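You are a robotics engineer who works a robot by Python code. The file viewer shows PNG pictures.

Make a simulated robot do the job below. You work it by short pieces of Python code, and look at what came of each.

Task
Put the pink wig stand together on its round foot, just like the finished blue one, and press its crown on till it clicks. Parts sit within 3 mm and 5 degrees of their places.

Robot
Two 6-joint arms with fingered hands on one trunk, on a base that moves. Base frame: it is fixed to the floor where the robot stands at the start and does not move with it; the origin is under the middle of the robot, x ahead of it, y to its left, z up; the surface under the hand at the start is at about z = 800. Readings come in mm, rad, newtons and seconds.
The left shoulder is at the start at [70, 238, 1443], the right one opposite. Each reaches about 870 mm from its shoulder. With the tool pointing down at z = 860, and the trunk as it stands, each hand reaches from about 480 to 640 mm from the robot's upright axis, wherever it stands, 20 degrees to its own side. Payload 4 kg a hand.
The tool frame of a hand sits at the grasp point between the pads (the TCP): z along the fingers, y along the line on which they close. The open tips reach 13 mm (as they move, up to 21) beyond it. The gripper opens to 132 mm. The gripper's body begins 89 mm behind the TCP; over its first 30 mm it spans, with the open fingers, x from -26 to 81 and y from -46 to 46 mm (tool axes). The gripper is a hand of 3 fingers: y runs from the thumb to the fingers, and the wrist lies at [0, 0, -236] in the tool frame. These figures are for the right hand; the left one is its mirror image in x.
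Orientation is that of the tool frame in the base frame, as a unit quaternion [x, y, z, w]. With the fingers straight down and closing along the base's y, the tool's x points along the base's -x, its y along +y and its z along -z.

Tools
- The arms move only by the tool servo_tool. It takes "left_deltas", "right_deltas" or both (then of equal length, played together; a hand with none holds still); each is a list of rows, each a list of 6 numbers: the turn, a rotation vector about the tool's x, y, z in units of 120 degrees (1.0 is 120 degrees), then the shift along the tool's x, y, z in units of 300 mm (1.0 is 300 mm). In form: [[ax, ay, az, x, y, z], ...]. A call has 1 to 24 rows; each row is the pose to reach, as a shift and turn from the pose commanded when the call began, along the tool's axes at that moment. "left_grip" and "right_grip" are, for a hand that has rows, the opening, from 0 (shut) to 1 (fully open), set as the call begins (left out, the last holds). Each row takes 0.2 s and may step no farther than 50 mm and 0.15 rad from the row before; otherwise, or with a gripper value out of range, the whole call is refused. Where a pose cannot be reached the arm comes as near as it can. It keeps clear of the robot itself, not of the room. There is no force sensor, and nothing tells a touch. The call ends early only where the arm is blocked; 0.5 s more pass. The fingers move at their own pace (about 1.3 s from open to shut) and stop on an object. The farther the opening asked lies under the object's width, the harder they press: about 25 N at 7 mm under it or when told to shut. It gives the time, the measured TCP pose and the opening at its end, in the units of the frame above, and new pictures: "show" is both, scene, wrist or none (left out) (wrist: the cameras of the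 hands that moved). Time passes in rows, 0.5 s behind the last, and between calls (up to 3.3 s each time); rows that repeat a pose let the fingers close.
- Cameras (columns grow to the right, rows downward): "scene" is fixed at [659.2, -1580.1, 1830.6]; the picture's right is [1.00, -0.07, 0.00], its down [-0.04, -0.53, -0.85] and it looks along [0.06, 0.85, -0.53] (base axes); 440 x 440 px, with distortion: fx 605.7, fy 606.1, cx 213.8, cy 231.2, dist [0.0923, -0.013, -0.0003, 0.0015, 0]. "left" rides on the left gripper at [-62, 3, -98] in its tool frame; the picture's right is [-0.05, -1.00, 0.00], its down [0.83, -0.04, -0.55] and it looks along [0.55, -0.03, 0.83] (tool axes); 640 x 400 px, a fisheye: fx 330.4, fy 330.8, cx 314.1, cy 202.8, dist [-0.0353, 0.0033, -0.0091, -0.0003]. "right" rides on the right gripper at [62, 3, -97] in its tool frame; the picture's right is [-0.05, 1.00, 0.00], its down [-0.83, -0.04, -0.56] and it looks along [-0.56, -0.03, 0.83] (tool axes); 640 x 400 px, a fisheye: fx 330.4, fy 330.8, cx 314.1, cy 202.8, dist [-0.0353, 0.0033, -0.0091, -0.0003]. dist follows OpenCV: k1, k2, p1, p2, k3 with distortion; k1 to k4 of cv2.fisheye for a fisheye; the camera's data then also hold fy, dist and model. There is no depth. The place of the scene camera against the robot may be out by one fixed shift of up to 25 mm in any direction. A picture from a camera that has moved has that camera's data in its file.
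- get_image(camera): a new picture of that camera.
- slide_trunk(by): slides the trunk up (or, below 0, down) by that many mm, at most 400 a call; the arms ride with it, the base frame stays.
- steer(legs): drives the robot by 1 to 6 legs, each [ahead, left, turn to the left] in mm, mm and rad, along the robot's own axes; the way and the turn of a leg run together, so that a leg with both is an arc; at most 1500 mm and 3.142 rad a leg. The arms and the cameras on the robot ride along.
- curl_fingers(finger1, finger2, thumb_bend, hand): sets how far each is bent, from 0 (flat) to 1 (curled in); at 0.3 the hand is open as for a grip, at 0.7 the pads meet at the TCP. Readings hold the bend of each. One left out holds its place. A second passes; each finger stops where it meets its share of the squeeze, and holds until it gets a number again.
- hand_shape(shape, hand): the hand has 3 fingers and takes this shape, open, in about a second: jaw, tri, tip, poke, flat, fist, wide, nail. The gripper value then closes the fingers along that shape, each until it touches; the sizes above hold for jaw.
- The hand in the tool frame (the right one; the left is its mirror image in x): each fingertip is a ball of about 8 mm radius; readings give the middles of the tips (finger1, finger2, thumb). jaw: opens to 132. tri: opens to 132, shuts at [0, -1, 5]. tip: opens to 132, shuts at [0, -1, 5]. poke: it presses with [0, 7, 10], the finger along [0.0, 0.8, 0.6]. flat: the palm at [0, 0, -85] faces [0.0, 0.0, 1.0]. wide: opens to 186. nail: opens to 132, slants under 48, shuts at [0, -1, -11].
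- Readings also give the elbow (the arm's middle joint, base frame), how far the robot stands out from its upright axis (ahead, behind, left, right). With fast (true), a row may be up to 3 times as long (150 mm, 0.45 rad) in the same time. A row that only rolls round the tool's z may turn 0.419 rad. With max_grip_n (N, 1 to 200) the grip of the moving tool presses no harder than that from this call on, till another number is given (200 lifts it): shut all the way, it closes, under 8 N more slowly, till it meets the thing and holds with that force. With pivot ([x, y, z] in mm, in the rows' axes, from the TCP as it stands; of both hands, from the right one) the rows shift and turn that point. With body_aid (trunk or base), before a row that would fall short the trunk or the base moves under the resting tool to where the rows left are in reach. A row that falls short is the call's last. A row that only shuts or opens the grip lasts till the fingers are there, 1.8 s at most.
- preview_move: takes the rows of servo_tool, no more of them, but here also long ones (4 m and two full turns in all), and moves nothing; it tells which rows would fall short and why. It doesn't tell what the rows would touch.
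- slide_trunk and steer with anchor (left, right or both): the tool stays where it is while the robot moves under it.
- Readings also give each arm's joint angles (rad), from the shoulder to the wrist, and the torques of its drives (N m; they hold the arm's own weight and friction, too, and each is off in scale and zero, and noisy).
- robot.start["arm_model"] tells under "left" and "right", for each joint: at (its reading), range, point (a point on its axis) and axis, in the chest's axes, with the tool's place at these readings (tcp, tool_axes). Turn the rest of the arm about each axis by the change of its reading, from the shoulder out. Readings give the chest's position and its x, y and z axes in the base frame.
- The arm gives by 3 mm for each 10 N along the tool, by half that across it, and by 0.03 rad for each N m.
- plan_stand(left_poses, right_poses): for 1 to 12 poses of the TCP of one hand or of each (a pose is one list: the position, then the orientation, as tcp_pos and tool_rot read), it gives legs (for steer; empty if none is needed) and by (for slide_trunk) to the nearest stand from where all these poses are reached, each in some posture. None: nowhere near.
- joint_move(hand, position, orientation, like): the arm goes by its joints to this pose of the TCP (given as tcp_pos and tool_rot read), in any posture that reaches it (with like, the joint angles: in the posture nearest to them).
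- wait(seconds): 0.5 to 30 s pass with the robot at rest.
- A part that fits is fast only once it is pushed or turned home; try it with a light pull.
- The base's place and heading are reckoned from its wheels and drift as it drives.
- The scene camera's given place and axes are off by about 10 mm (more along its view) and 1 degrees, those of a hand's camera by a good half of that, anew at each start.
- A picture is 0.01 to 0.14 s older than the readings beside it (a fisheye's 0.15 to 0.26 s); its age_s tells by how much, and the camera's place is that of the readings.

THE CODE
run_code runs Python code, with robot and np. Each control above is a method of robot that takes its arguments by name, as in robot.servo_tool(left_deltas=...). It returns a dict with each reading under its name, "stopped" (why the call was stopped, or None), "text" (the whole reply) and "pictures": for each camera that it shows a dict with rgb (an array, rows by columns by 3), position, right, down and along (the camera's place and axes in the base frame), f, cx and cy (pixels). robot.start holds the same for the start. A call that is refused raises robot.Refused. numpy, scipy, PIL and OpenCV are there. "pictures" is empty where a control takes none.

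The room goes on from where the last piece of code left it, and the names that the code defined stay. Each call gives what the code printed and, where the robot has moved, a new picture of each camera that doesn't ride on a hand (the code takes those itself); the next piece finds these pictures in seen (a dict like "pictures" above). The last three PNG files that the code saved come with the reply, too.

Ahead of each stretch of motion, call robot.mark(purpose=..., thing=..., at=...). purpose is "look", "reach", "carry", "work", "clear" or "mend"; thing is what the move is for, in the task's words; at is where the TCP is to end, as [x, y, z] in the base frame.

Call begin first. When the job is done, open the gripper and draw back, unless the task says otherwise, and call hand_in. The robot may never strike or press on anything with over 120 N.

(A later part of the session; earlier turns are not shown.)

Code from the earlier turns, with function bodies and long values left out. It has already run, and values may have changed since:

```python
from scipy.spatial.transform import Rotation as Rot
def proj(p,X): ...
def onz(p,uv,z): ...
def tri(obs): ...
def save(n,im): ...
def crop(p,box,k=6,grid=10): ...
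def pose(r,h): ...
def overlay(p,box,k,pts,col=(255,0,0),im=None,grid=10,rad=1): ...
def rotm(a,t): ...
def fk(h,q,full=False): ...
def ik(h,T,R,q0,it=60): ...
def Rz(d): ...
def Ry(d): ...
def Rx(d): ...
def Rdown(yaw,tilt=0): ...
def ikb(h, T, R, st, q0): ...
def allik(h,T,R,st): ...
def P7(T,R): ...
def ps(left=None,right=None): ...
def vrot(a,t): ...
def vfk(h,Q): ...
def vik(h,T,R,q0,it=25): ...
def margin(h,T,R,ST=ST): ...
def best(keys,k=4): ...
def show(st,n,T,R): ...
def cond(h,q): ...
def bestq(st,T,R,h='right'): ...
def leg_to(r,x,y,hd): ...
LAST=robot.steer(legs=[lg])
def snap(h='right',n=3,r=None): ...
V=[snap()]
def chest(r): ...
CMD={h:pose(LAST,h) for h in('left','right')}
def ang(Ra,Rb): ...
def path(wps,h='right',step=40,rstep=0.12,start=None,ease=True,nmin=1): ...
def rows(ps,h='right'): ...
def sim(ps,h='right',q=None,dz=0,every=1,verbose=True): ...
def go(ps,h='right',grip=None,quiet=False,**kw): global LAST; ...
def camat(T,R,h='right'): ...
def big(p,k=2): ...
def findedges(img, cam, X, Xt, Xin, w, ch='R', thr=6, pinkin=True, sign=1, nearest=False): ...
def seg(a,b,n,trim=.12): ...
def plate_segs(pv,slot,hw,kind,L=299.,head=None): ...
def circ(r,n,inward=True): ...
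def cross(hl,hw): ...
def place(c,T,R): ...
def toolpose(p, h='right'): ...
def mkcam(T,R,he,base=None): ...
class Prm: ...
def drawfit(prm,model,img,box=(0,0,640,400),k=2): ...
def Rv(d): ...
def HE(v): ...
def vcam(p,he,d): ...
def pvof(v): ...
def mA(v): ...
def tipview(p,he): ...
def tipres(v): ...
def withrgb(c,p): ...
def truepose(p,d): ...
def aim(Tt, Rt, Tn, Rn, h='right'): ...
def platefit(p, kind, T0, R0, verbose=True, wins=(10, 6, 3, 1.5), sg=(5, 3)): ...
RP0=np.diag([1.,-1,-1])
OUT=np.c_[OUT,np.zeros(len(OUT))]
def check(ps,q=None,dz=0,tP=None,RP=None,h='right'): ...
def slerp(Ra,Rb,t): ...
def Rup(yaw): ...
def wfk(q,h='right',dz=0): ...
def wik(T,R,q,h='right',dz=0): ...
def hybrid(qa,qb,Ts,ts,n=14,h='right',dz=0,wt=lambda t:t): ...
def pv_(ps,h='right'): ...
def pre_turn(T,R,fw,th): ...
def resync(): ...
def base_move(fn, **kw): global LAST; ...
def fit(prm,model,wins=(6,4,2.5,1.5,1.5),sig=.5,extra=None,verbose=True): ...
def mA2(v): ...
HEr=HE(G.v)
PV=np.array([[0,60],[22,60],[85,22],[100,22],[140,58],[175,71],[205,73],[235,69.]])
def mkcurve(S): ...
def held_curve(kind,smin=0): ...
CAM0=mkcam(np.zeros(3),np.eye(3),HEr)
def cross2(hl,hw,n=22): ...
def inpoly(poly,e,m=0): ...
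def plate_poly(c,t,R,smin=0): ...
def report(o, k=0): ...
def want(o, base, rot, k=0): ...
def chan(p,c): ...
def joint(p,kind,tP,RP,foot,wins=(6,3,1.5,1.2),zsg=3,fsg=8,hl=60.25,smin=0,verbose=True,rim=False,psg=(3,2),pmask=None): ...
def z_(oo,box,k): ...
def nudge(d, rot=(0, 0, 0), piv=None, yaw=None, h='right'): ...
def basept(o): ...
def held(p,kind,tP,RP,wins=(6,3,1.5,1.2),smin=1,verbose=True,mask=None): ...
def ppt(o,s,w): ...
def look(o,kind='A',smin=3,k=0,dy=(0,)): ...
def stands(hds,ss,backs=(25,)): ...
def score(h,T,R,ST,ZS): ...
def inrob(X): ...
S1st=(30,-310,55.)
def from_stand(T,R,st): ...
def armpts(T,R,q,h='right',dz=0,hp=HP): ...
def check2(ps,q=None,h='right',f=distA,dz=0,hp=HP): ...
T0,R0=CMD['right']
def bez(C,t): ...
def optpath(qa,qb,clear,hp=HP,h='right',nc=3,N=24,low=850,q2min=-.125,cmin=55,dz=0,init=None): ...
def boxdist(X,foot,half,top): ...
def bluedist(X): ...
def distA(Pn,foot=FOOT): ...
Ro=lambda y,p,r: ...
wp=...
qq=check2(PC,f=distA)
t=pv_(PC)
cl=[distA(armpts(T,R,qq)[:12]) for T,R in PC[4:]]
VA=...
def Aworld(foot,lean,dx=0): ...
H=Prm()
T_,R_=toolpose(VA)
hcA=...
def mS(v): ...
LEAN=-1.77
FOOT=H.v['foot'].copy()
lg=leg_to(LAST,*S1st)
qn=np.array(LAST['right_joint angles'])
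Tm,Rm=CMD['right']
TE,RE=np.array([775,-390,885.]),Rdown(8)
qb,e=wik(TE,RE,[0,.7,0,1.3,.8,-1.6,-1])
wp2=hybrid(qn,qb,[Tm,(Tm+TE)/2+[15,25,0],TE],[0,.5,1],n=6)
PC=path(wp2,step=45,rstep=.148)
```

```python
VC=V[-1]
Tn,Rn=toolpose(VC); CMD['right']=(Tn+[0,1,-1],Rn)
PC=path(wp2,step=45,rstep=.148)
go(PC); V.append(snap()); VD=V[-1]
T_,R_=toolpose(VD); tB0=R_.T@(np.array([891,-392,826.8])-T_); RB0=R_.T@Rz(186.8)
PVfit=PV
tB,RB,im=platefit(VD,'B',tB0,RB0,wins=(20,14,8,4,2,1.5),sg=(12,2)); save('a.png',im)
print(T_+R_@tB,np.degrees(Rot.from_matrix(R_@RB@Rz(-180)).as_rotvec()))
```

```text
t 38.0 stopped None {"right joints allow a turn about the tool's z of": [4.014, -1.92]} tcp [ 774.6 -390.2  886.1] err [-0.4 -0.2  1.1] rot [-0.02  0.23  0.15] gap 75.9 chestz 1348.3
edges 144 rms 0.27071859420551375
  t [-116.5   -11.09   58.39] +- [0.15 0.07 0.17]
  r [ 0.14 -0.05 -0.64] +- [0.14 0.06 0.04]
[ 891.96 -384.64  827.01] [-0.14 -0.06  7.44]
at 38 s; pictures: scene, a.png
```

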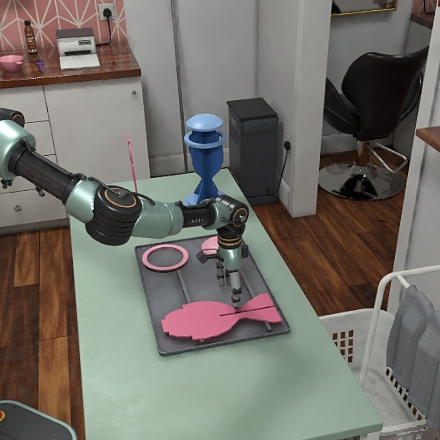

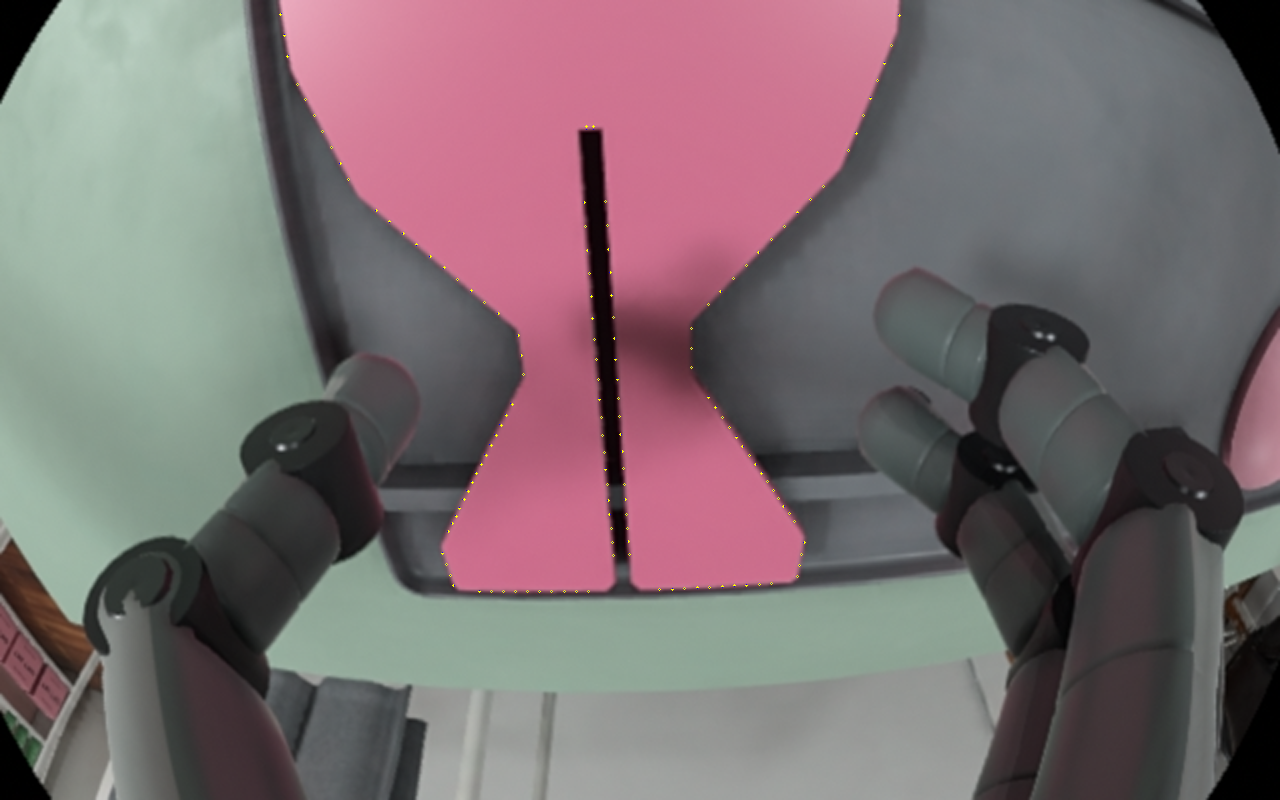

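```python
Bw=T_+R_@tB; yawB=7.44
Rg=Rdown(yawB); Tg=Bw-Rg@np.array([-91.6,-2.2,-0.2]); print(Tg)
tgt=aim(Tg+[0,0,0.8],Rg,T_,R_)
go(path([(tgt[0]+[-2,0,22],tgt[1]),tgt],step=22),grip=0.53); V.append(snap())
tB,RB,im=platefit(V[-1],'B',[-91.6,-2.2,0],RP0); save('a.png',im); print(LAST['right_fingertips'])
```

```text
[ 800.85 -394.32  826.81]
t 39.6 stopped None {"right joints allow a turn about the tool's z of": [4.189, -1.571]} tcp [ 799.4 -393.4  829.3] err [-1.18  0.9   2.49] rot [ 0.3  -0.01  0.46] gap 69.1 chestz 1348.3
edges 133 rms 0.37609304969996565
  t [-92.71  -3.54   2.4 ] +- [0.13 0.06 0.11]
  r [0.26 0.41 0.37] +- [0.09 0.05 0.04]
[[12.2, 42.4, 5.5], [-11.2, 42.9, 5.0], [0.2, -44.6, 3.9]]
at 40 s; pictures: scene, a.png
```

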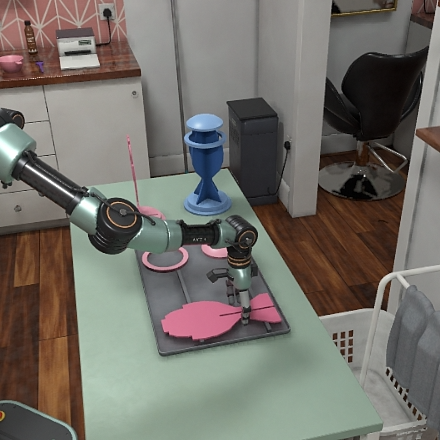

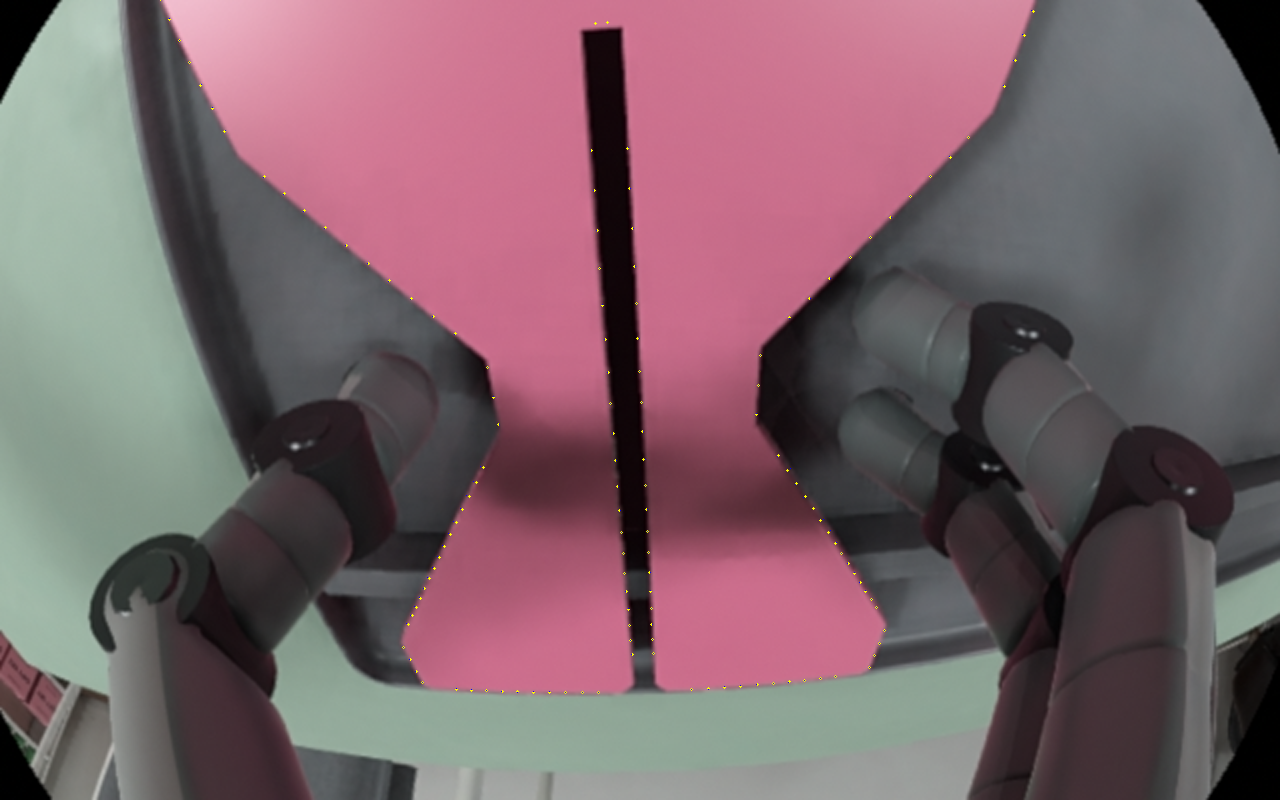

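```python
T,R=CMD['right']; a=(T+R@[-1.1,-1.2,2.6],R@Rz(.3))
go([a]); go([a]*6,grip=0.0); V.append(snap())
print(LAST['right_fingertips'],LAST['right_bend'])
tB,RB,im=platefit(V[-1],'B',[-91.6,-2.2,0],RP0); save('a.png',im)
```

```text
t 40.2 stopped None {"right joints allow a turn about the tool's z of": [4.189, -1.571]} tcp [ 801.9 -395.4  826.6] err [ 0.06 -0.05  2.39] rot [ 0.3  -0.01  0.19] gap 69.1 chestz 1348.3
t 42.3 stopped None {"right joints allow a turn about the tool's z of": [4.189, -1.571]} tcp [ 801.7 -395.3  826.5] err [-0.14  0.05  2.29] rot [ 0.31 -0.13  0.19] gap 43.6 chestz 1348.3
[[12.5, 30.6, 5.1], [-12.4, 30.1, 5.1], [-0.6, -29.0, 4.1]] [0.56, 0.57, 0.57]
edges 125 rms 0.39975975217903736
  t [-91.36  -1.2   -1.78] +- [0.13 0.06 0.1 ]
  r [ 0.65  0.1  -0.23] +- [0.09 0.05 0.04]
at 42 s; pictures: scene, a.png
```

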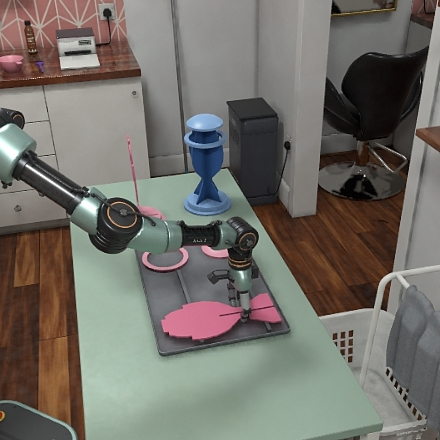

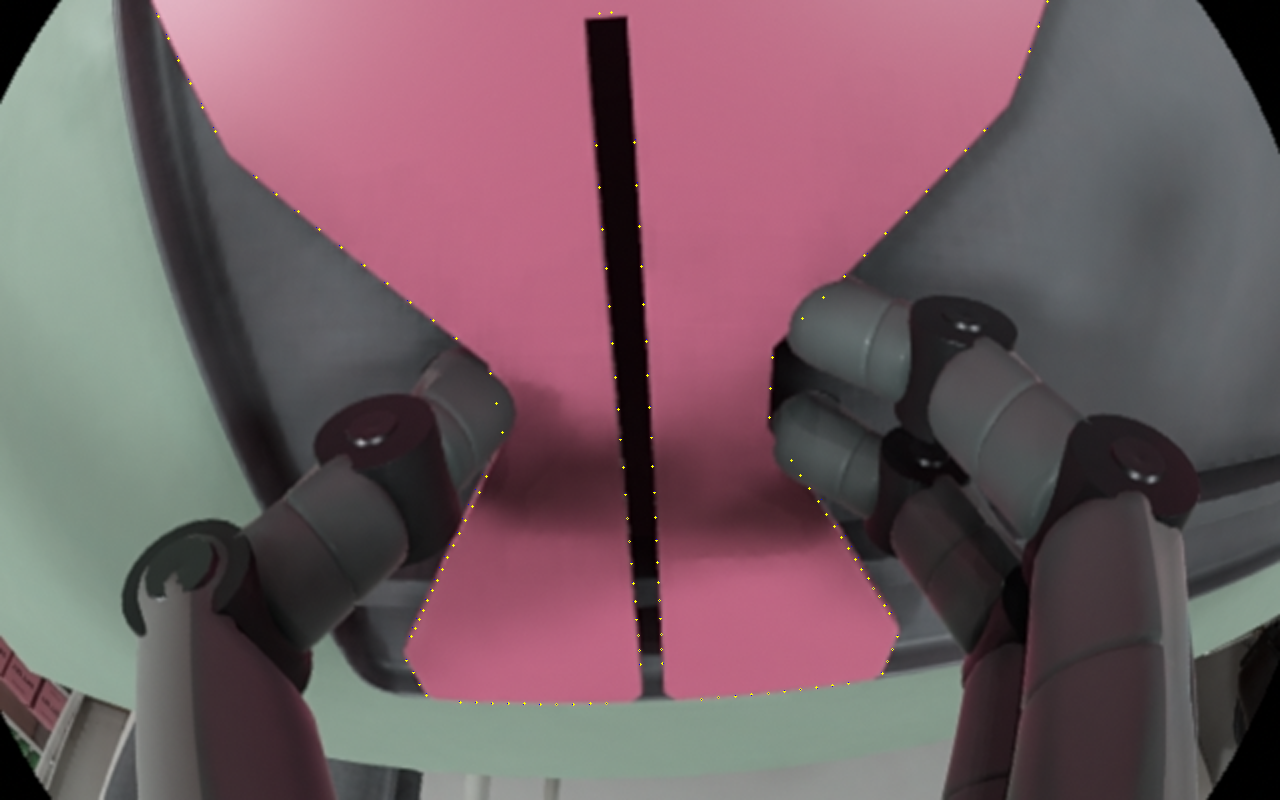

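```python
FOOT=np.array([539.3,143.0,825.5,5.0]); BLUE=np.array([768,229.])
T0,R0=CMD['right']; qn=np.array(LAST['right_joint angles']); print(qn)
RY=Rup(FOOT[3]+90)
for z in (1240,1150,1050,950,897):
    q,e=wik([531,143,z],RY@Ry(3.5),[.3,.3,0,1.5,1.5,-1.2,1.0]); print(z,q,e,cond('right',q),wfk(q)[1][:,2])
Ta=T0+[-8,8,40]; qa,e=wik(Ta,R0,qn)
TE=np.array([535,60,1235.]); RE=RY@Ry(3.5); qb,e=wik(TE,RE,[.3,.3,0,1.5,1.5,-1.2,1.0]); print(qb,e)
wp=hybrid(qa,qb,[Ta,[745,-290,950],[660,-140,1080],[575,-10,1195],TE],[0,.25,.5,.78,1],n=8); wp[-1]=(TE,RE)
PC=path(wp,start=(Ta,R0),step=45,rstep=.14); print(len(PC)); check(PC,qa,tP=tB,RP=RB); print(pv_([(Ta,R0)]+PC[:23]))
print([round(distA(np.c_[(OUT@RB.T+tB)@R.T+T,np.zeros(16)],FOOT)) for T,R in PC])
```

```text
[ 0.12  0.95  0.    0.87  1.01 -1.28 -1.31]
1240 [ 0.33  0.27  0.    1.87  1.22 -0.78  0.87] 0.0002697279386857012 195.75016966051467 [-0.09  0.99  0.06]
1150 [ 0.22  0.23  0.    1.72  1.45 -0.7   0.5 ] 0.0004640605760587076 190.2456978938318 [-0.09  0.99  0.06]
1050 [ 0.18  0.18  0.    1.46  1.76 -0.7   0.03] 0.010876033039555276 166.59374342444673 [-0.09  0.99  0.06]
950 [ 0.25  0.14  0.    1.05  2.06 -0.82 -0.44] 0.00031064865928696466 118.44720325563488 [-0.09  0.99  0.06]
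897 [ 0.37  0.12  0.    0.68  2.21 -0.95 -0.7 ] 0.0008449893269118172 69.62377230128546 [-0.09  0.99  0.06]
[ 0.1   0.64  0.    2.06  1.49 -0.54  0.91] 0.0044681860850849684
25
0 [ 787. -372.  878.] [-0.07  1.09  1.2   1.12 -1.3  -1.08] e0.0 c90 dq0.15 minz 870 blue 538 g [0.05 0.   1.  ] wr [ 776. -372. 1114.]
1 [ 771. -341.  905.] [-0.2   1.2   1.43  1.14 -1.23 -0.89] e0.0 c80 dq0.23 minz 881 blue 502 g [0.12 0.01 0.99] wr [ 742. -344. 1140.]
2 [ 756. -310.  933.] [-0.28  1.31  1.59  1.17 -1.17 -0.74] e0.0 c58 dq0.16 minz 898 blue 467 g [ 0.17 -0.    0.98] wr [ 715. -319. 1165.]
3 [ 739. -279.  960.] [-0.33  1.41  1.72  1.2  -1.12 -0.61] e0.0 c34 dq0.13 minz 917 blue 434 g [ 0.21 -0.03  0.98] wr [ 692. -297. 1190.]
4 [ 722. -248.  986.] [-0.34  1.49  1.82  1.22 -1.08 -0.5 ] e0.0 c15 dq0.11 minz 936 blue 401 g [ 0.24 -0.07  0.97] wr [ 670. -277. 1215.]
5 [ 705. -217. 1013.] [-0.34  1.59  1.91  1.25 -1.02 -0.39] e0.0 c3 dq0.11 minz 956 blue 371 g [ 0.27 -0.12  0.96] wr [ 650. -260. 1239.]
6 [ 688. -187. 1039.] [-0.27  1.57  1.98  1.25 -1.03 -0.31] e0.2 c0 dq0.08 minz 977 blue 344 g [ 0.28 -0.2   0.94] wr [ 633. -248. 1261.]
7 [ 670. -156. 1066.] [-0.18  1.53  2.04  1.24 -1.05 -0.22] e0.0 c7 dq0.08 minz 1002 blue 322 g [ 0.28 -0.31  0.91] wr [ 617. -239. 1281.]
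8 [ 653. -129. 1090.] [-0.16  1.57  2.08  1.29 -0.95 -0.1 ] e0.2 c0 dq0.12 minz 1027 blue 304 g [ 0.24 -0.43  0.87] wr [ 605. -234. 1296.]
9 [ 638. -105. 1112.] [-0.13  1.57  2.11  1.31 -0.89  0.  ] e0.2 c0 dq0.10 minz 1050 blue 292 g [ 0.18 -0.53  0.83] wr [ 597. -231. 1308.]
10 [ 625.  -85. 1130.] [-0.09  1.54  2.13  1.33 -0.86  0.09] e0.0 c5 dq0.09 minz 1074 blue 283 g [ 0.1  -0.62  0.78] wr [ 591. -229. 1315.]
11 [ 613.  -68. 1146.] [-0.06  1.5   2.14  1.35 -0.81  0.17] e0.0 c11 dq0.08 minz 1096 blue 276 g [ 0.01 -0.69  0.73] wr [ 587. -228. 1318.]
12 [ 602.  -52. 1161.] [-0.02  1.44  2.15  1.36 -0.79  0.24] e0.0 c19 dq0.07 minz 1108 blue 269 g [-0.1  -0.74  0.67] wr [ 584. -227. 1319.]
13 [ 593.  -38. 1173.] [ 0.01  1.37  2.15  1.37 -0.77  0.31] e0.0 c28 dq0.07 minz 1109 blue 263 g [-0.21 -0.77  0.61] wr [ 582. -225. 1317.]
14 [ 584.  -25. 1184.] [ 0.03  1.31  2.15  1.39 -0.75  0.37] e0.0 c38 dq0.07 minz 1108 blue 258 g [-0.33 -0.77  0.55] wr [ 581. -223. 1313.]
15 [ 577.  -13. 1193.] [ 0.05  1.24  2.15  1.4  -0.72  0.44] e0.0 c48 dq0.07 minz 1107 blue 253 g [-0.44 -0.76  0.48] wr [ 581. -220. 1307.]
16 [ 570.   -2. 1200.] [ 0.06  1.17  2.14  1.41 -0.7   0.5 ] e0.0 c58 dq0.07 minz 1107 blue 248 g [-0.55 -0.72  0.42] wr [ 580. -217. 1299.]
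17 [ 564.    8. 1207.] [ 0.07  1.1   2.13  1.42 -0.68  0.56] e0.0 c68 dq0.07 minz 1107 blue 243 g [-0.66 -0.67  0.35] wr [ 579. -213. 1290.]
18 [ 559.   17. 1213.] [ 0.08  1.03  2.12  1.43 -0.66  0.61] e0.0 c79 dq0.07 minz 1108 blue 239 g [-0.75 -0.6   0.29] wr [ 577. -209. 1280.]
19 [ 554.   26. 1218.] [ 0.09  0.96  2.11  1.44 -0.64  0.67] e0.0 c90 dq0.07 minz 1111 blue 236 g [-0.83 -0.51  0.22] wr [ 576. -204. 1270.]
20 [ 549.   34. 1223.] [ 0.09  0.89  2.1   1.46 -0.62  0.72] e0.0 c101 dq0.07 minz 1116 blue 233 g [-0.9  -0.41  0.16] wr [ 573. -198. 1260.]
21 [ 545.   42. 1227.] [ 0.1   0.82  2.09  1.47 -0.6   0.77] e0.0 c112 dq0.07 minz 1122 blue 232 g [-0.95 -0.3   0.09] wr [ 570. -192. 1249.]
22 [ 540.   50. 1231.] [ 0.1   0.75  2.07  1.48 -0.58  0.83] e0.0 c123 dq0.07 minz 1130 blue 233 g [-0.98 -0.18  0.03] wr [ 565. -185. 1238.]
23 [ 537.   57. 1234.] [ 0.1   0.67  2.06  1.49 -0.56  0.89] e0.0 c133 dq0.07 minz 1139 blue 235 g [-1.   -0.06 -0.03] wr [ 559. -178. 1227.]
24 [ 535.   60. 1235.] [ 0.1   0.64  2.06  1.49 -0.54  0.91] e0.0 c138 dq0.04 minz 1143 blue 235 g [-1.   -0.   -0.06] wr [ 555. -175. 1221.]
right hand would fall short: row 7, 8, 9, 10, 11, 12, 13, 14, 15, 16, 17, 18 (row 7: the arm can't take that pose from this posture; short by 32.0 mm and 0.052 rad; another posture of the arm reaches the last pose; with body_aid the robot looks for a place from which the rows are in reach)
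[420, 388, 352, 317, 282, 247, 211, 178, 153, 147, 145, 149, 159, 167, 165, 156, 145, 130, 114, 103, 95, 87, 85, 85, 76]
at 42 s; pictures: scene
```

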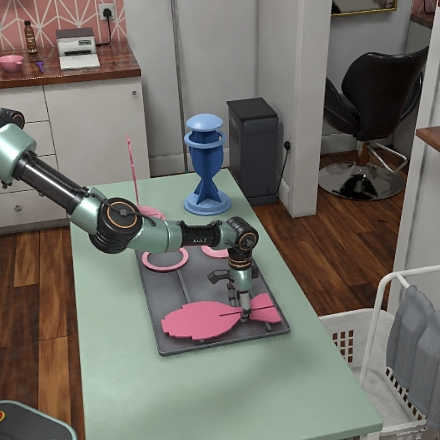

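```python
TE=np.array([533,120,1228.]); qb,e=wik(TE,RE,[.3,.3,0,1.5,1.5,-1.2,1.0]); print(qb,e)
def jpath(qa,qb,bump,n=8):
    return [wfk(qa+(qb-qa)*t+np.array(bump)*4*t*(1-t)) for t in np.linspace(0,1,n+1)[1:]]
for bump in ([0]*7,[.1,.1,0,.1,0,0,0]):
    wp=jpath(qa,qb,bump,10); check(wp,qa,tP=tB,RP=RB)
    print([round(distA(np.c_[(OUT@RB.T+tB)@R.T+T,np.zeros(16)],FOOT)) for T,R in wp])
```

```text
[ 0.26  0.35  0.    1.91  1.3  -0.73  0.85] 0.0003372751202840846
0 [ 779. -314.  858.] [ 0.05  0.97  1.14  1.11 -1.27 -0.97] e0.0 c100 dq0.20 minz 848 blue 483 g [ 0.02 -0.15  0.99] wr [ 774. -349. 1092.]
1 [ 761. -241.  863.] [ 0.07  0.9   1.22  1.13 -1.21 -0.77] e0.0 c112 dq0.20 minz 845 blue 402 g [-0.01 -0.3   0.96] wr [ 753. -311. 1088.]
2 [ 738. -171.  878.] [ 0.09  0.83  1.31  1.15 -1.15 -0.57] e0.0 c124 dq0.20 minz 845 blue 330 g [-0.1  -0.43  0.9 ] wr [ 730. -275. 1090.]
3 [ 713. -104.  904.] [ 0.12  0.76  1.4   1.18 -1.09 -0.37] e0.0 c136 dq0.20 minz 852 blue 271 g [-0.23 -0.53  0.82] wr [ 707. -241. 1097.]
4 [685. -43. 940.] [ 0.14  0.69  1.48  1.2  -1.03 -0.16] e0.0 c147 dq0.20 minz 870 blue 229 g [-0.4  -0.58  0.71] wr [ 682. -210. 1108.]
5 [656.  10. 986.] [ 0.16  0.63  1.57  1.22 -0.97  0.04] e0.0 c157 dq0.20 minz 899 blue 203 g [-0.58 -0.57  0.58] wr [ 656. -182. 1124.]
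6 [ 625.   54. 1039.] [ 0.19  0.56  1.65  1.24 -0.91  0.24] e0.0 c167 dq0.20 minz 941 blue 190 g [-0.75 -0.5   0.44] wr [ 631. -159. 1143.]
7 [ 594.   87. 1098.] [ 0.21  0.49  1.74  1.26 -0.85  0.45] e0.0 c176 dq0.20 minz 995 blue 177 g [-0.89 -0.37  0.28] wr [ 605. -139. 1164.]
8 [ 563.  109. 1162.] [ 0.24  0.42  1.83  1.28 -0.79  0.65] e0.0 c183 dq0.20 minz 1061 blue 179 g [-0.97 -0.2   0.11] wr [ 579. -125. 1188.]
9 [ 533.  120. 1228.] [ 0.26  0.35  1.91  1.3  -0.73  0.85] e0.0 c188 dq0.20 minz 1136 blue 198 g [-1.   -0.   -0.06] wr [ 553. -115. 1214.]
[343, 259, 173, 82, 17, 19, 23, 18, 16, 53]
0 [ 801. -298.  891.] [ 0.08  1.01  1.17  1.11 -1.27 -0.97] e0.0 c99 dq0.20 minz 870 blue 466 g [ 0.08 -0.17  0.98] wr [ 782. -339. 1123.]
1 [ 795. -216.  925.] [ 0.13  0.97  1.29  1.13 -1.21 -0.77] e0.0 c110 dq0.20 minz 889 blue 375 g [ 0.09 -0.35  0.93] wr [ 765. -296. 1145.]
2 [ 779. -141.  963.] [ 0.18  0.92  1.39  1.15 -1.15 -0.57] e0.0 c121 dq0.20 minz 923 blue 299 g [ 0.03 -0.52  0.85] wr [ 745. -259. 1165.]
3 [ 753.  -76. 1003.] [ 0.21  0.86  1.49  1.18 -1.09 -0.37] e0.0 c132 dq0.20 minz 956 blue 243 g [-0.09 -0.65  0.76] wr [ 721. -228. 1181.]
4 [ 720.  -21. 1043.] [ 0.24  0.79  1.58  1.2  -1.03 -0.16] e0.0 c142 dq0.20 minz 977 blue 210 g [-0.27 -0.72  0.64] wr [ 695. -201. 1194.]
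5 [ 683.   25. 1084.] [ 0.26  0.72  1.66  1.22 -0.97  0.04] e0.0 c151 dq0.20 minz 998 blue 191 g [-0.47 -0.72  0.51] wr [ 667. -178. 1205.]
6 [ 643.   61. 1123.] [ 0.27  0.64  1.74  1.24 -0.91  0.24] e0.0 c161 dq0.20 minz 1024 blue 177 g [-0.67 -0.65  0.37] wr [ 639. -158. 1211.]
7 [ 604.   89. 1161.] [ 0.28  0.55  1.8   1.26 -0.85  0.45] e0.0 c170 dq0.20 minz 1055 blue 164 g [-0.84 -0.49  0.23] wr [ 611. -141. 1215.]
8 [ 566.  108. 1196.] [ 0.27  0.45  1.86  1.28 -0.79  0.65] e0.0 c179 dq0.20 minz 1092 blue 172 g [-0.96 -0.27  0.08] wr [ 582. -127. 1216.]
9 [ 533.  120. 1228.] [ 0.26  0.35  1.91  1.3  -0.73  0.85] e0.0 c188 dq0.20 minz 1136 blue 198 g [-1.   -0.   -0.06] wr [ 553. -115. 1214.]
[336, 240, 149, 71, 48, 60, 58, 48, 11, 53]
at 42 s; pictures: none, as the robot has not moved
```

```python
OUTD=np.vstack([seg(a,b,6,0) for a,b in zip(np.vstack([OUT[:8],OUT[8:][::-1]]),np.roll(np.vstack([OUT[:8],OUT[8:][::-1]]),-1,0))])
FA=FOOT+[-5,0,0,0]
TE=np.array([531,135,1228.]); qb,e=wik(TE,RE,[.3,.3,0,1.5,1.5,-1.2,1.0])
Ta=T0+[-2,10,40]; qa,e=wik(Ta,R0,qn)
wp=hybrid(qa,qb,[Ta,[790,-235,935],[745,-95,1055],[660,20,1175],[580,90,1224],TE],[0,.2,.42,.66,.85,1],n=10); wp[-1]=(TE,RE)
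PC=path(wp,start=(Ta,R0),step=47,rstep=.145); print(len(PC)); check(PC,qa,tP=tB,RP=RB); print(pv_([(Ta,R0)]+PC[:23]))
print([round(distA(np.c_[(OUTD@RB.T+tB)@R.T+T,np.zeros(len(OUTD))],FA)) for T,R in PC])
print([round(distA(armpts(T,R,qa)[:15],FA)) for T,R in PC])
```

```text
22
0 [ 799. -363.  872.] [ 0.06  1.03  1.08  1.07 -1.33 -1.15] e0.0 c90 dq0.07 minz 867 blue 534 g [ 0.03 -0.03  1.  ] wr [ 792. -371. 1108.]
1 [ 798. -320.  890.] [ 0.04  1.03  1.2   1.08 -1.3  -1.03] e0.0 c98 dq0.12 minz 871 blue 492 g [ 0.09 -0.09  0.99] wr [ 778. -343. 1124.]
2 [ 795. -278.  910.] [ 0.04  1.03  1.3   1.08 -1.27 -0.92] e0.0 c103 dq0.11 minz 879 blue 454 g [ 0.14 -0.16  0.98] wr [ 765. -319. 1141.]
3 [ 790. -237.  933.] [ 0.06  1.03  1.39  1.1  -1.23 -0.8 ] e0.0 c106 dq0.12 minz 894 blue 410 g [ 0.17 -0.25  0.95] wr [ 753. -298. 1159.]
4 [ 783. -200.  960.] [ 0.07  1.04  1.47  1.11 -1.2  -0.69] e0.0 c107 dq0.11 minz 912 blue 371 g [ 0.18 -0.34  0.92] wr [ 739. -280. 1178.]
5 [ 774. -164.  989.] [ 0.09  1.04  1.55  1.12 -1.17 -0.58] e0.0 c107 dq0.11 minz 935 blue 337 g [ 0.19 -0.43  0.88] wr [ 725. -263. 1198.]
6 [ 761. -131. 1020.] [ 0.11  1.04  1.63  1.13 -1.14 -0.47] e0.0 c107 dq0.11 minz 961 blue 307 g [ 0.17 -0.52  0.84] wr [ 710. -249. 1218.]
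7 [ 747.  -99. 1051.] [ 0.13  1.04  1.69  1.14 -1.1  -0.36] e0.0 c106 dq0.11 minz 991 blue 282 g [ 0.14 -0.6   0.79] wr [ 695. -236. 1237.]
8 [ 730.  -68. 1083.] [ 0.16  1.02  1.75  1.15 -1.07 -0.25] e0.0 c107 dq0.12 minz 1025 blue 259 g [ 0.07 -0.69  0.72] wr [ 680. -224. 1253.]
9 [ 711.  -39. 1114.] [ 0.2   0.99  1.81  1.17 -1.03 -0.13] e0.0 c109 dq0.12 minz 1061 blue 240 g [-0.02 -0.76  0.65] wr [ 666. -214. 1267.]
10 [ 690.  -13. 1143.] [ 0.23  0.95  1.85  1.18 -1.   -0.01] e0.0 c113 dq0.11 minz 1083 blue 228 g [-0.13 -0.81  0.57] wr [ 652. -203. 1278.]
11 [ 670.    9. 1165.] [ 0.25  0.9   1.88  1.19 -0.97  0.09] e0.0 c119 dq0.10 minz 1092 blue 216 g [-0.25 -0.83  0.5 ] wr [ 640. -194. 1282.]
12 [ 652.   28. 1182.] [ 0.28  0.85  1.9   1.2  -0.95  0.18] e0.0 c126 dq0.09 minz 1098 blue 202 g [-0.37 -0.82  0.43] wr [ 630. -185. 1282.]
13 [ 634.   45. 1196.] [ 0.29  0.79  1.91  1.21 -0.92  0.27] e0.0 c134 dq0.09 minz 1103 blue 191 g [-0.5  -0.79  0.36] wr [ 621. -176. 1280.]
14 [ 615.   60. 1210.] [ 0.3   0.72  1.92  1.22 -0.9   0.36] e0.0 c142 dq0.09 minz 1109 blue 181 g [-0.61 -0.74  0.29] wr [ 610. -166. 1278.]
15 [ 598.   74. 1218.] [ 0.31  0.65  1.93  1.22 -0.87  0.44] e0.0 c151 dq0.08 minz 1112 blue 173 g [-0.72 -0.66  0.22] wr [ 601. -156. 1270.]
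16 [ 584.   87. 1222.] [ 0.31  0.59  1.92  1.23 -0.85  0.51] e0.0 c160 dq0.07 minz 1114 blue 168 g [-0.81 -0.57  0.16] wr [ 592. -146. 1260.]
17 [ 571.   99. 1225.] [ 0.31  0.52  1.92  1.24 -0.83  0.58] e0.0 c169 dq0.07 minz 1116 blue 167 g [-0.88 -0.46  0.11] wr [ 584. -136. 1250.]
18 [ 558.  110. 1226.] [ 0.31  0.45  1.91  1.25 -0.81  0.66] e0.0 c177 dq0.07 minz 1120 blue 171 g [-0.94 -0.33  0.06] wr [ 575. -126. 1240.]
19 [ 547.  120. 1227.] [ 0.3   0.39  1.9   1.25 -0.79  0.73] e0.0 c185 dq0.07 minz 1125 blue 179 g [-0.98 -0.2   0.01] wr [ 566. -115. 1230.]
20 [ 536.  130. 1228.] [ 0.3   0.32  1.88  1.26 -0.77  0.8 ] e0.0 c191 dq0.07 minz 1132 blue 191 g [-1.   -0.07 -0.04] wr [ 557. -105. 1219.]
21 [ 531.  135. 1228.] [ 0.29  0.29  1.88  1.26 -0.76  0.84] e0.0 c194 dq0.03 minz 1136 blue 191 g [-1.    0.   -0.06] wr [ 551. -100. 1214.]
every row is in reach
[413, 370, 321, 272, 226, 184, 145, 111, 90, 89, 104, 104, 103, 106, 109, 87, 61, 36, 22, 23, 28, 29]
[434, 396, 359, 326, 296, 269, 244, 219, 202, 187, 157, 136, 114, 99, 92, 78, 71, 71, 76, 86, 98, 100]
at 42 s; pictures: scene
```

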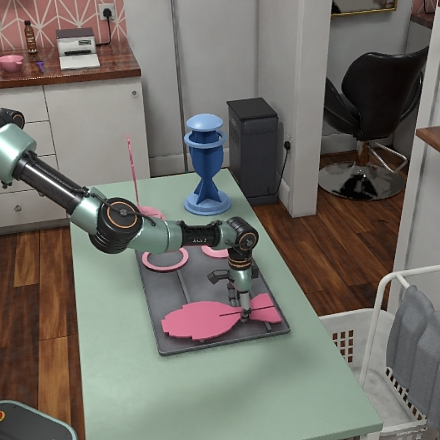

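```python
robot.mark(purpose='carry',thing='pink plate with the slot at its base',at=[531,143,1215])
go(path([(Ta,R0)],step=15)); V.append(snap()); print(LAST['right_fingertips'])
tB,RB,im=platefit(V[-1],'B',tB+[0,0,-4],Rv([0,-3,0])@RP0,wins=(20,14,8,4,1.5),sg=(10,6)); save('a.png',im); print(np.degrees(Rot.from_matrix(RB@RP0.T).as_rotvec()))
```

```text
t 43.6 stopped None {"right joints allow a turn about the tool's z of": [4.189, -1.745]} tcp [ 799.6 -385.4  865.9] err [-0.24 -0.05  1.69] rot [ 0.32 -0.24  0.19] gap 43.4 chestz 1348.3
[[12.5, 30.6, 5.1], [-12.4, 30.1, 5.1], [-0.6, -29.0, 4.1]]
edges 116 rms 0.4300921974283242
  t [-91.35  -1.22  -8.03] +- [0.14 0.07 0.1 ]
  r [ 1.13 -1.07 -0.17] +- [0.1  0.05 0.04]
[ 1.13 -4.07 -0.2 ]
at 44 s; pictures: scene, a.png
```

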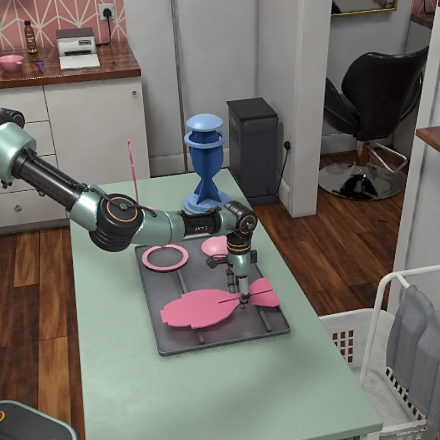

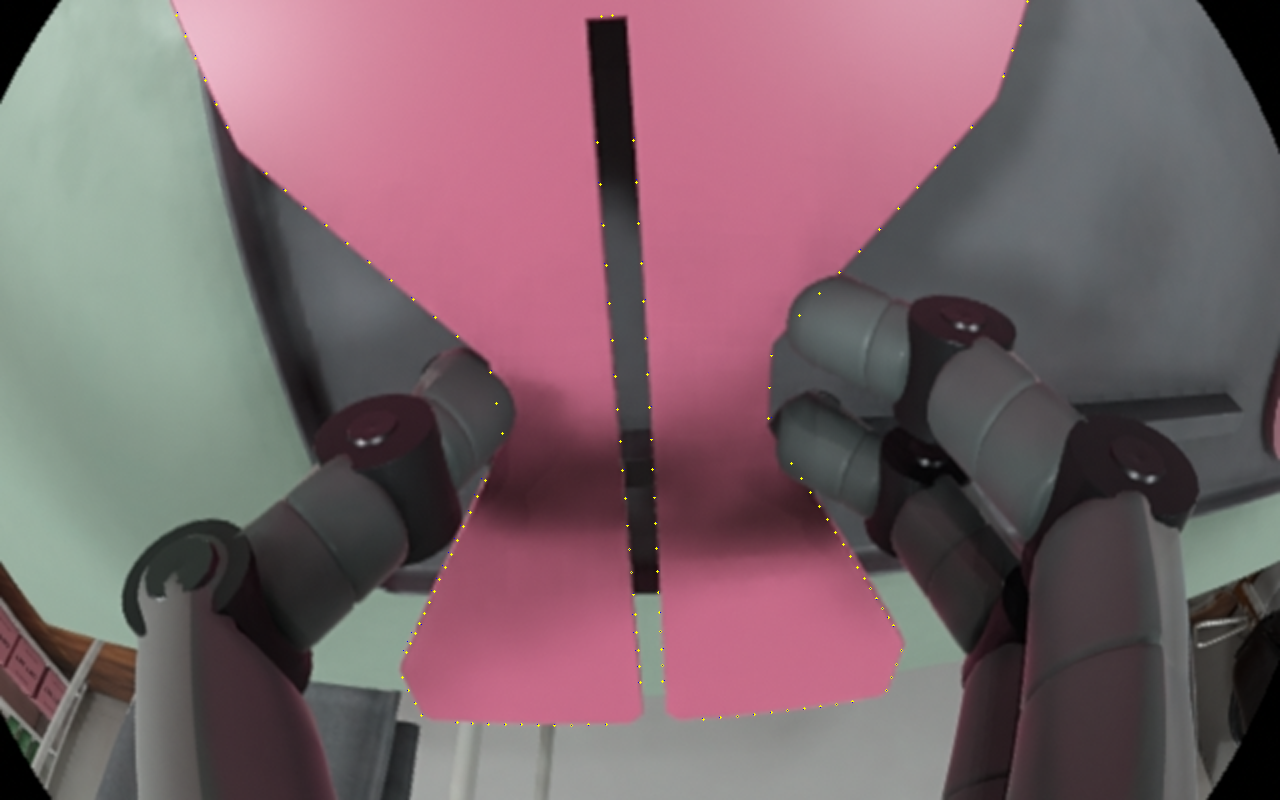

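```python
tA_,RA_=Aworld(FOOT,LEAN); poly=plate_poly(CAM0,tB,RB)
for i,(T,R) in enumerate(PC):
    if i<7: continue
    c=mkcam(T,R,HEr); uv=proj(c,np.array([[300,0,0],[235,-69,0],[235,69,0],[150,0,0],[18,0,0]])@RA_.T+tA_)
    print(i,[(tuple(int(x) for x in u),'H' if h else '') for u,h in zip(uv,inpoly(poly,uv))])
```

```text
7 [((570, -113), ''), ((480, -170), ''), ((539, -132), ''), ((438, -165), ''), ((340, -151), '')]
8 [((501, -159), ''), ((380, -190), ''), ((462, -157), ''), ((348, -163), ''), ((259, -129), '')]
9 [((409, -177), ''), ((269, -169), ''), ((375, -156), ''), ((257, -133), ''), ((185, -85), '')]
10 [((314, -157), ''), ((174, -107), ''), ((293, -127), ''), ((182, -78), ''), ((128, -25), 'H')]
11 [((239, -110), ''), ((111, -30), ''), ((231, -81), ''), ((133, -13), 'H'), ((93, 39), '')]
12 [((185, -49), 'H'), ((77, 51), ''), ((189, -25), 'H'), ((105, 54), ''), ((76, 105), '')]
13 [((154, 20), 'H'), ((67, 133), ''), ((165, 35), 'H'), ((95, 123), ''), ((76, 170), '')]
14 [((143, 93), 'H'), ((74, 210), ''), ((156, 97), 'H'), ((101, 190), ''), ((87, 232), '')]
15 [((148, 157), ''), ((96, 277), ''), ((162, 153), ''), ((119, 249), ''), ((110, 287), '')]
16 [((165, 212), ''), ((126, 334), ''), ((179, 202), ''), ((146, 299), ''), ((140, 335), '')]
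17 [((191, 259), ''), ((164, 382), ''), ((204, 243), ''), ((180, 342), ''), ((177, 375), '')]
18 [((224, 299), 'H'), ((208, 422), ''), ((234, 279), 'H'), ((220, 378), ''), ((219, 409), '')]
19 [((262, 333), 'H'), ((255, 456), ''), ((270, 308), 'H'), ((264, 408), ''), ((265, 437), '')]
20 [((303, 360), 'H'), ((306, 483), ''), ((308, 332), 'H'), ((310, 433), ''), ((313, 459), '')]
21 [((325, 372), ''), ((332, 494), ''), ((329, 342), 'H'), ((335, 442), ''), ((338, 468), '')]
at 44 s; pictures: none, as the robot has not moved
```

```python
go(PC); V.append(snap()); print(LAST['right_fingertips'],LAST['right_joint angles'])
tB,RB=held(V[-1],'B',tB,RB,smin=0,wins=(10,6,3,1.5,1.2))
save('a.png',big(V[-1])); save('b.png',crop(V[-1],(280,300,380,400),10,10))
```

```text
t 48.5 stopped None {"right joints allow a turn about the tool's z of": [2.094, -3.84]} tcp [ 529.2  134.9 1229.9] err [-1.8 -0.1  1.9] rot [0.11 0.13 0.22] gap 43.2 chestz 1348.6
[[11.7, 30.3, 4.7], [-11.5, 28.8, 5.5], [-0.6, -29.0, 4.1]] [0.286, 0.297, 0.0, 1.897, 1.262, -0.754, 0.852]
held t [-91.28  -0.54  -7.34] r [ 1.07 -3.61 -0.67] n 138 rms 0.23
at 49 s; pictures: scene, a.png, b.png
```

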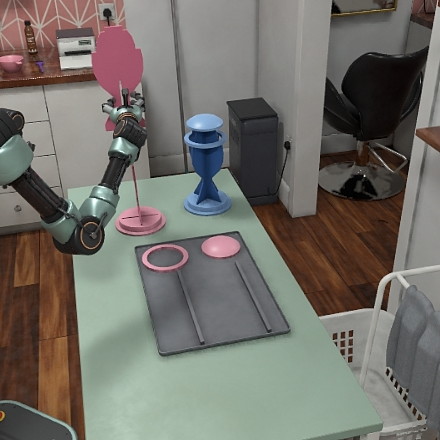

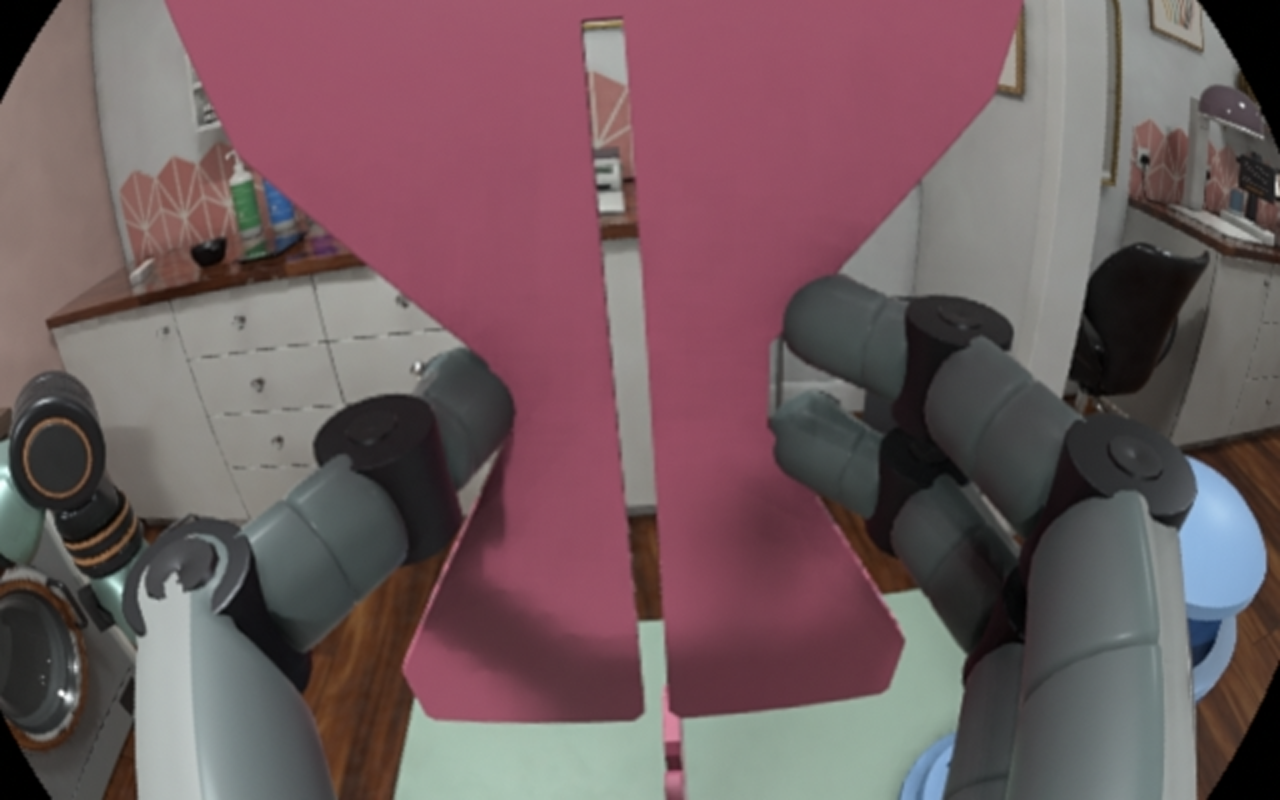

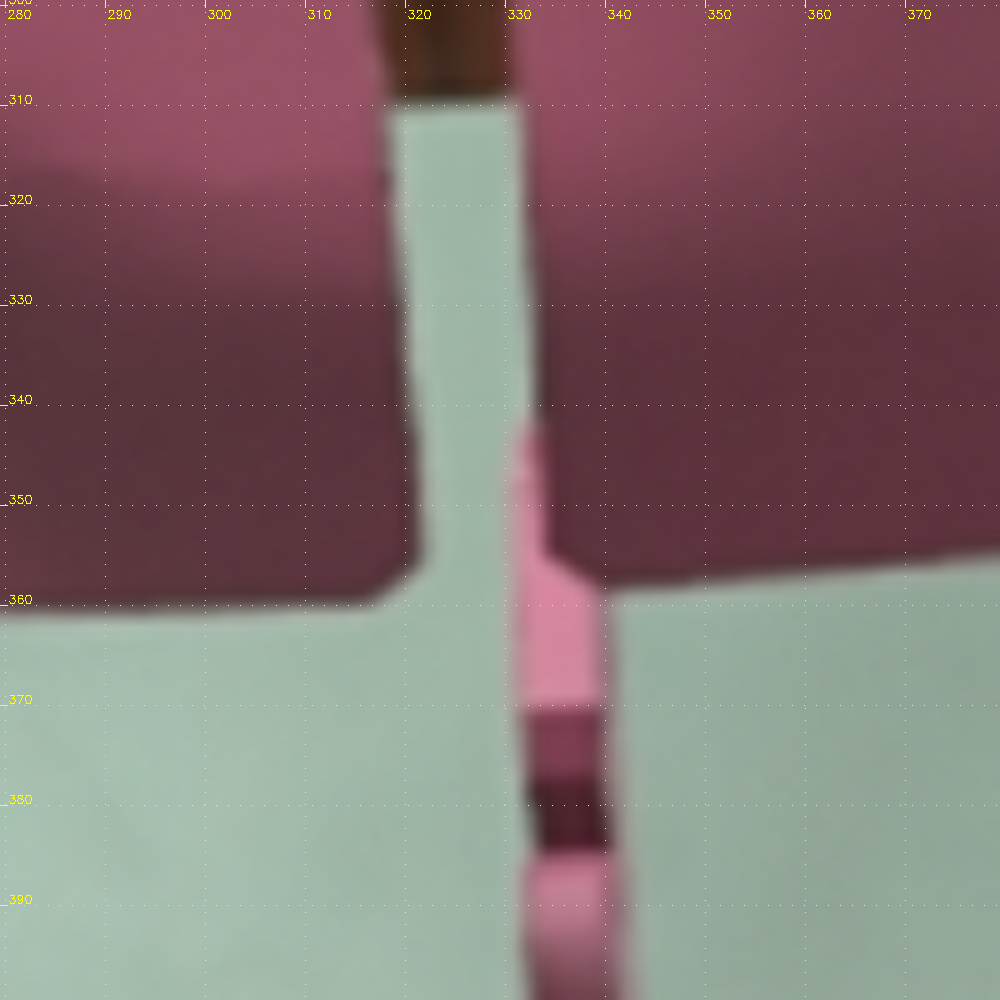

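```python
VE=V[-1]; T_,R_=toolpose(VE); cE=mkcam(T_,R_,HEr); zt=1107.3
Rf=Rz(FOOT[3]); inF=lambda X:(np.atleast_2d(X)-FOOT[:3])@Rf
for n,uv,z in(('farend',(334.5,342),zt),('farcham',(335.4,370.3),zt),('farwall',(336,377.3),zt-3),('nearwall',(336.5,385),zt-3),('L',(331.3,365),zt),('R',(339.3,365),zt)):
    print(n,inF(onz(cE,[uv],z)))
Bp=lambda s,w,t=tB,R=RB: inF(T_+R_@(t+R@[s,w,-2.5]))[0]
print('B base',Bp(0,0),'B 150',Bp(150,0),'corners',Bp(0,60),Bp(0,-60))
RBerr=np.degrees(Rot.from_matrix(Rf.T@R_@RB@(Rup(90)@RP0).T).as_rotvec()); print(RBerr)
```

```text
farend [[ -7.74  25.03 281.8 ]]
farcham [[ -7.8    3.26 281.8 ]]
farwall [[ -7.57  -0.14 278.8 ]]
nearwall [[ -7.43  -5.68 278.8 ]]
L [[-10.15   7.28 281.8 ]]
R [[ -5.36   7.03 281.8 ]]
B base [-11.45  -5.78 313.01] B 150 [-12.94  -5.74 463.  ] corners [-71.43  -7.06 312.41] [ 48.54  -4.51 313.6 ]
[-0.02 -0.57  1.22]
at 49 s; pictures: none, as the robot has not moved
```

```python
FOOT=np.array([539.3,143.0,825.5,5.2]); FOOT[:3]+=Rz(5.2)@[0,-2.9,0]
def wantB(T_,R_,base,rot,foot=None):
    foot=FOOT if foot is None else foot
    Rf=Rz(foot[3]); Rpw=Rf@Rv(rot)@Rup(90)@RP0; Rt=Rpw@RB.T
    Tt=foot[:3]+Rf@np.array(base,float)-Rt@(tB+RB@[0,0,-2.5]); return aim(Tt,Rt,T_,R_)
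def repB(T_,R_,foot=None):
    foot=FOOT if foot is None else foot
    Rf=Rz(foot[3]); f=lambda s,w:Rf.T@(T_+R_@(tB+RB@[s,w,-2.5])-foot[:3])
    print('B base',f(0,0),'s150',f(150,0),'corners',f(0,60),f(0,-60),'rot',np.degrees(Rot.from_matrix(Rf.T@R_@RB@(Rup(90)@RP0).T).as_rotvec()))
go(path([wantB(T_,R_,[-7.6,0,288],[0,-1.4,0])],step=12)); V.append(snap()); VF=V[-1]
tB,RB=held(V[-1],'B',tB,RB,smin=0,wins=(4,3,1.5,1.2)); T_,R_=toolpose(VF); repB(T_,R_)
save('b.png',crop(V[-1],(280,300,380,400),10,10))
```

```text
t 49.7 stopped None {"right joints allow a turn about the tool's z of": [2.269, -3.665]} tcp [ 531.7  138.2 1203.9] err [-1.56  0.2   0.9 ] rot [ 0.21 -0.1   0.24] gap 43.2 chestz 1348.6
held t [-91.47  -0.44  -7.47] r [ 1.04 -3.78 -0.74] n 134 rms 0.20
B base [ -6.94  -0.51 287.37] s150 [-11.33  -0.39 437.31] corners [-66.92  -0.51 285.62] [ 53.03  -0.51 289.13] rot [-0.05 -1.68 -0.  ]
at 50 s; pictures: scene, b.png
```

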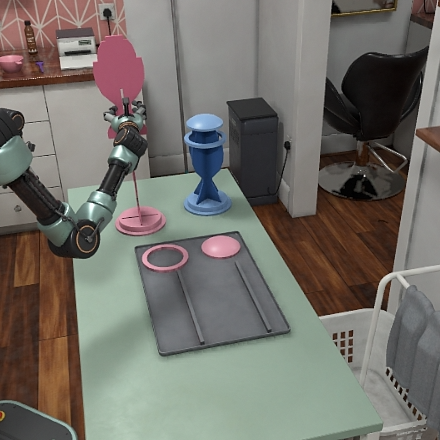

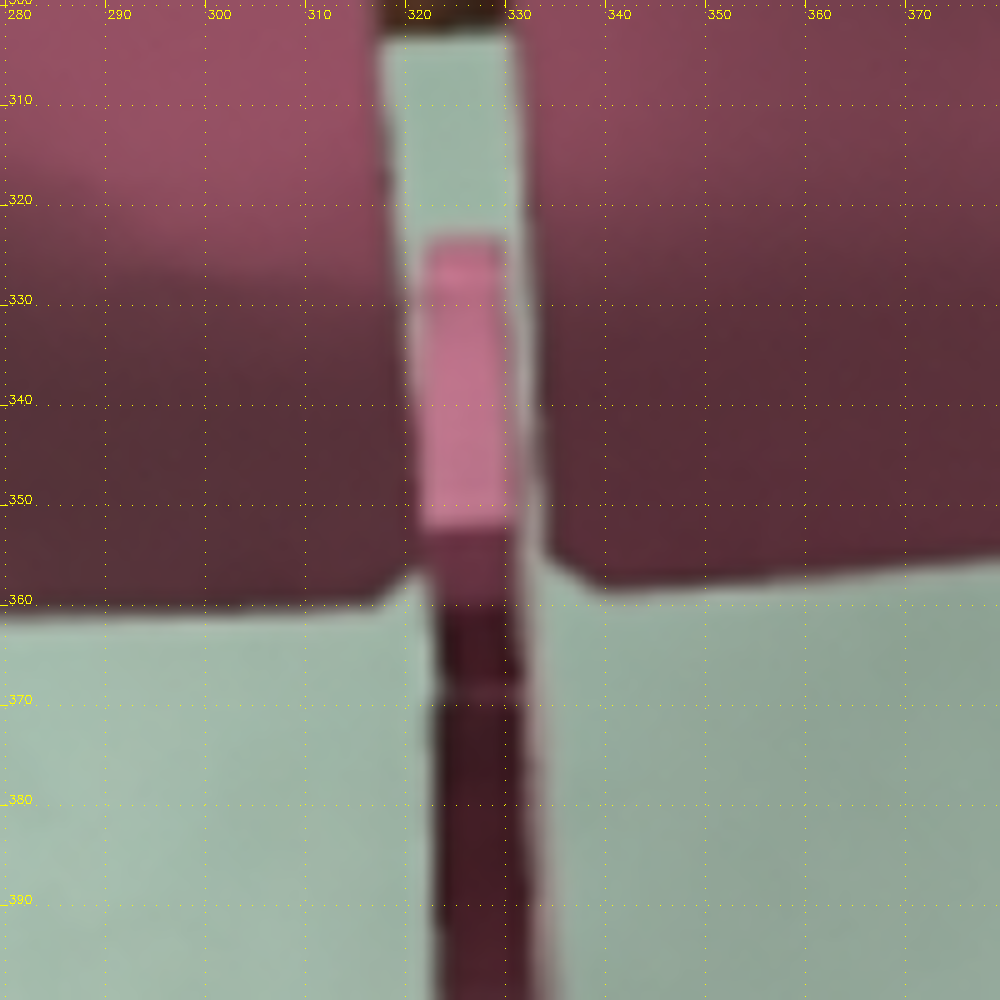

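```python
cF=mkcam(T_,R_,HEr); Rf=Rz(FOOT[3])
for n,uv,z in(('farend',(325.8,323),zt),('farcham',(326.5,352.2),zt),('farwall',(327,360),zt-3),('nearwall',(327.4,368),zt-3),('L',(321.8,350),zt),('R',(330.8,350),zt)):
    print(n,inF(onz(cF,[uv],z)))
for a,b in(((335.4,370.3),(326.5,352.2)),((336,377.3),(327,360)),((336.5,385),(327.4,368))): print(inF(tri([(cE,np.array(a)),(cF,np.array(b))])[0]))
```

```text
farend [[ -7.36  26.36 281.8 ]]
farcham [[ -7.66   5.62 281.8 ]]
farwall [[ -7.55   2.39 278.8 ]]
nearwall [[ -7.52  -2.84 278.8 ]]
L [[-10.11   7.22 281.8 ]]
R [[ -5.33   6.97 281.8 ]]
[[ -7.68  10.12 275.1 ]]
[[ -7.52   5.64 273.71]]
[[ -7.48  -2.16 277.67]]
at 50 s; pictures: none, as the robot has not moved
```

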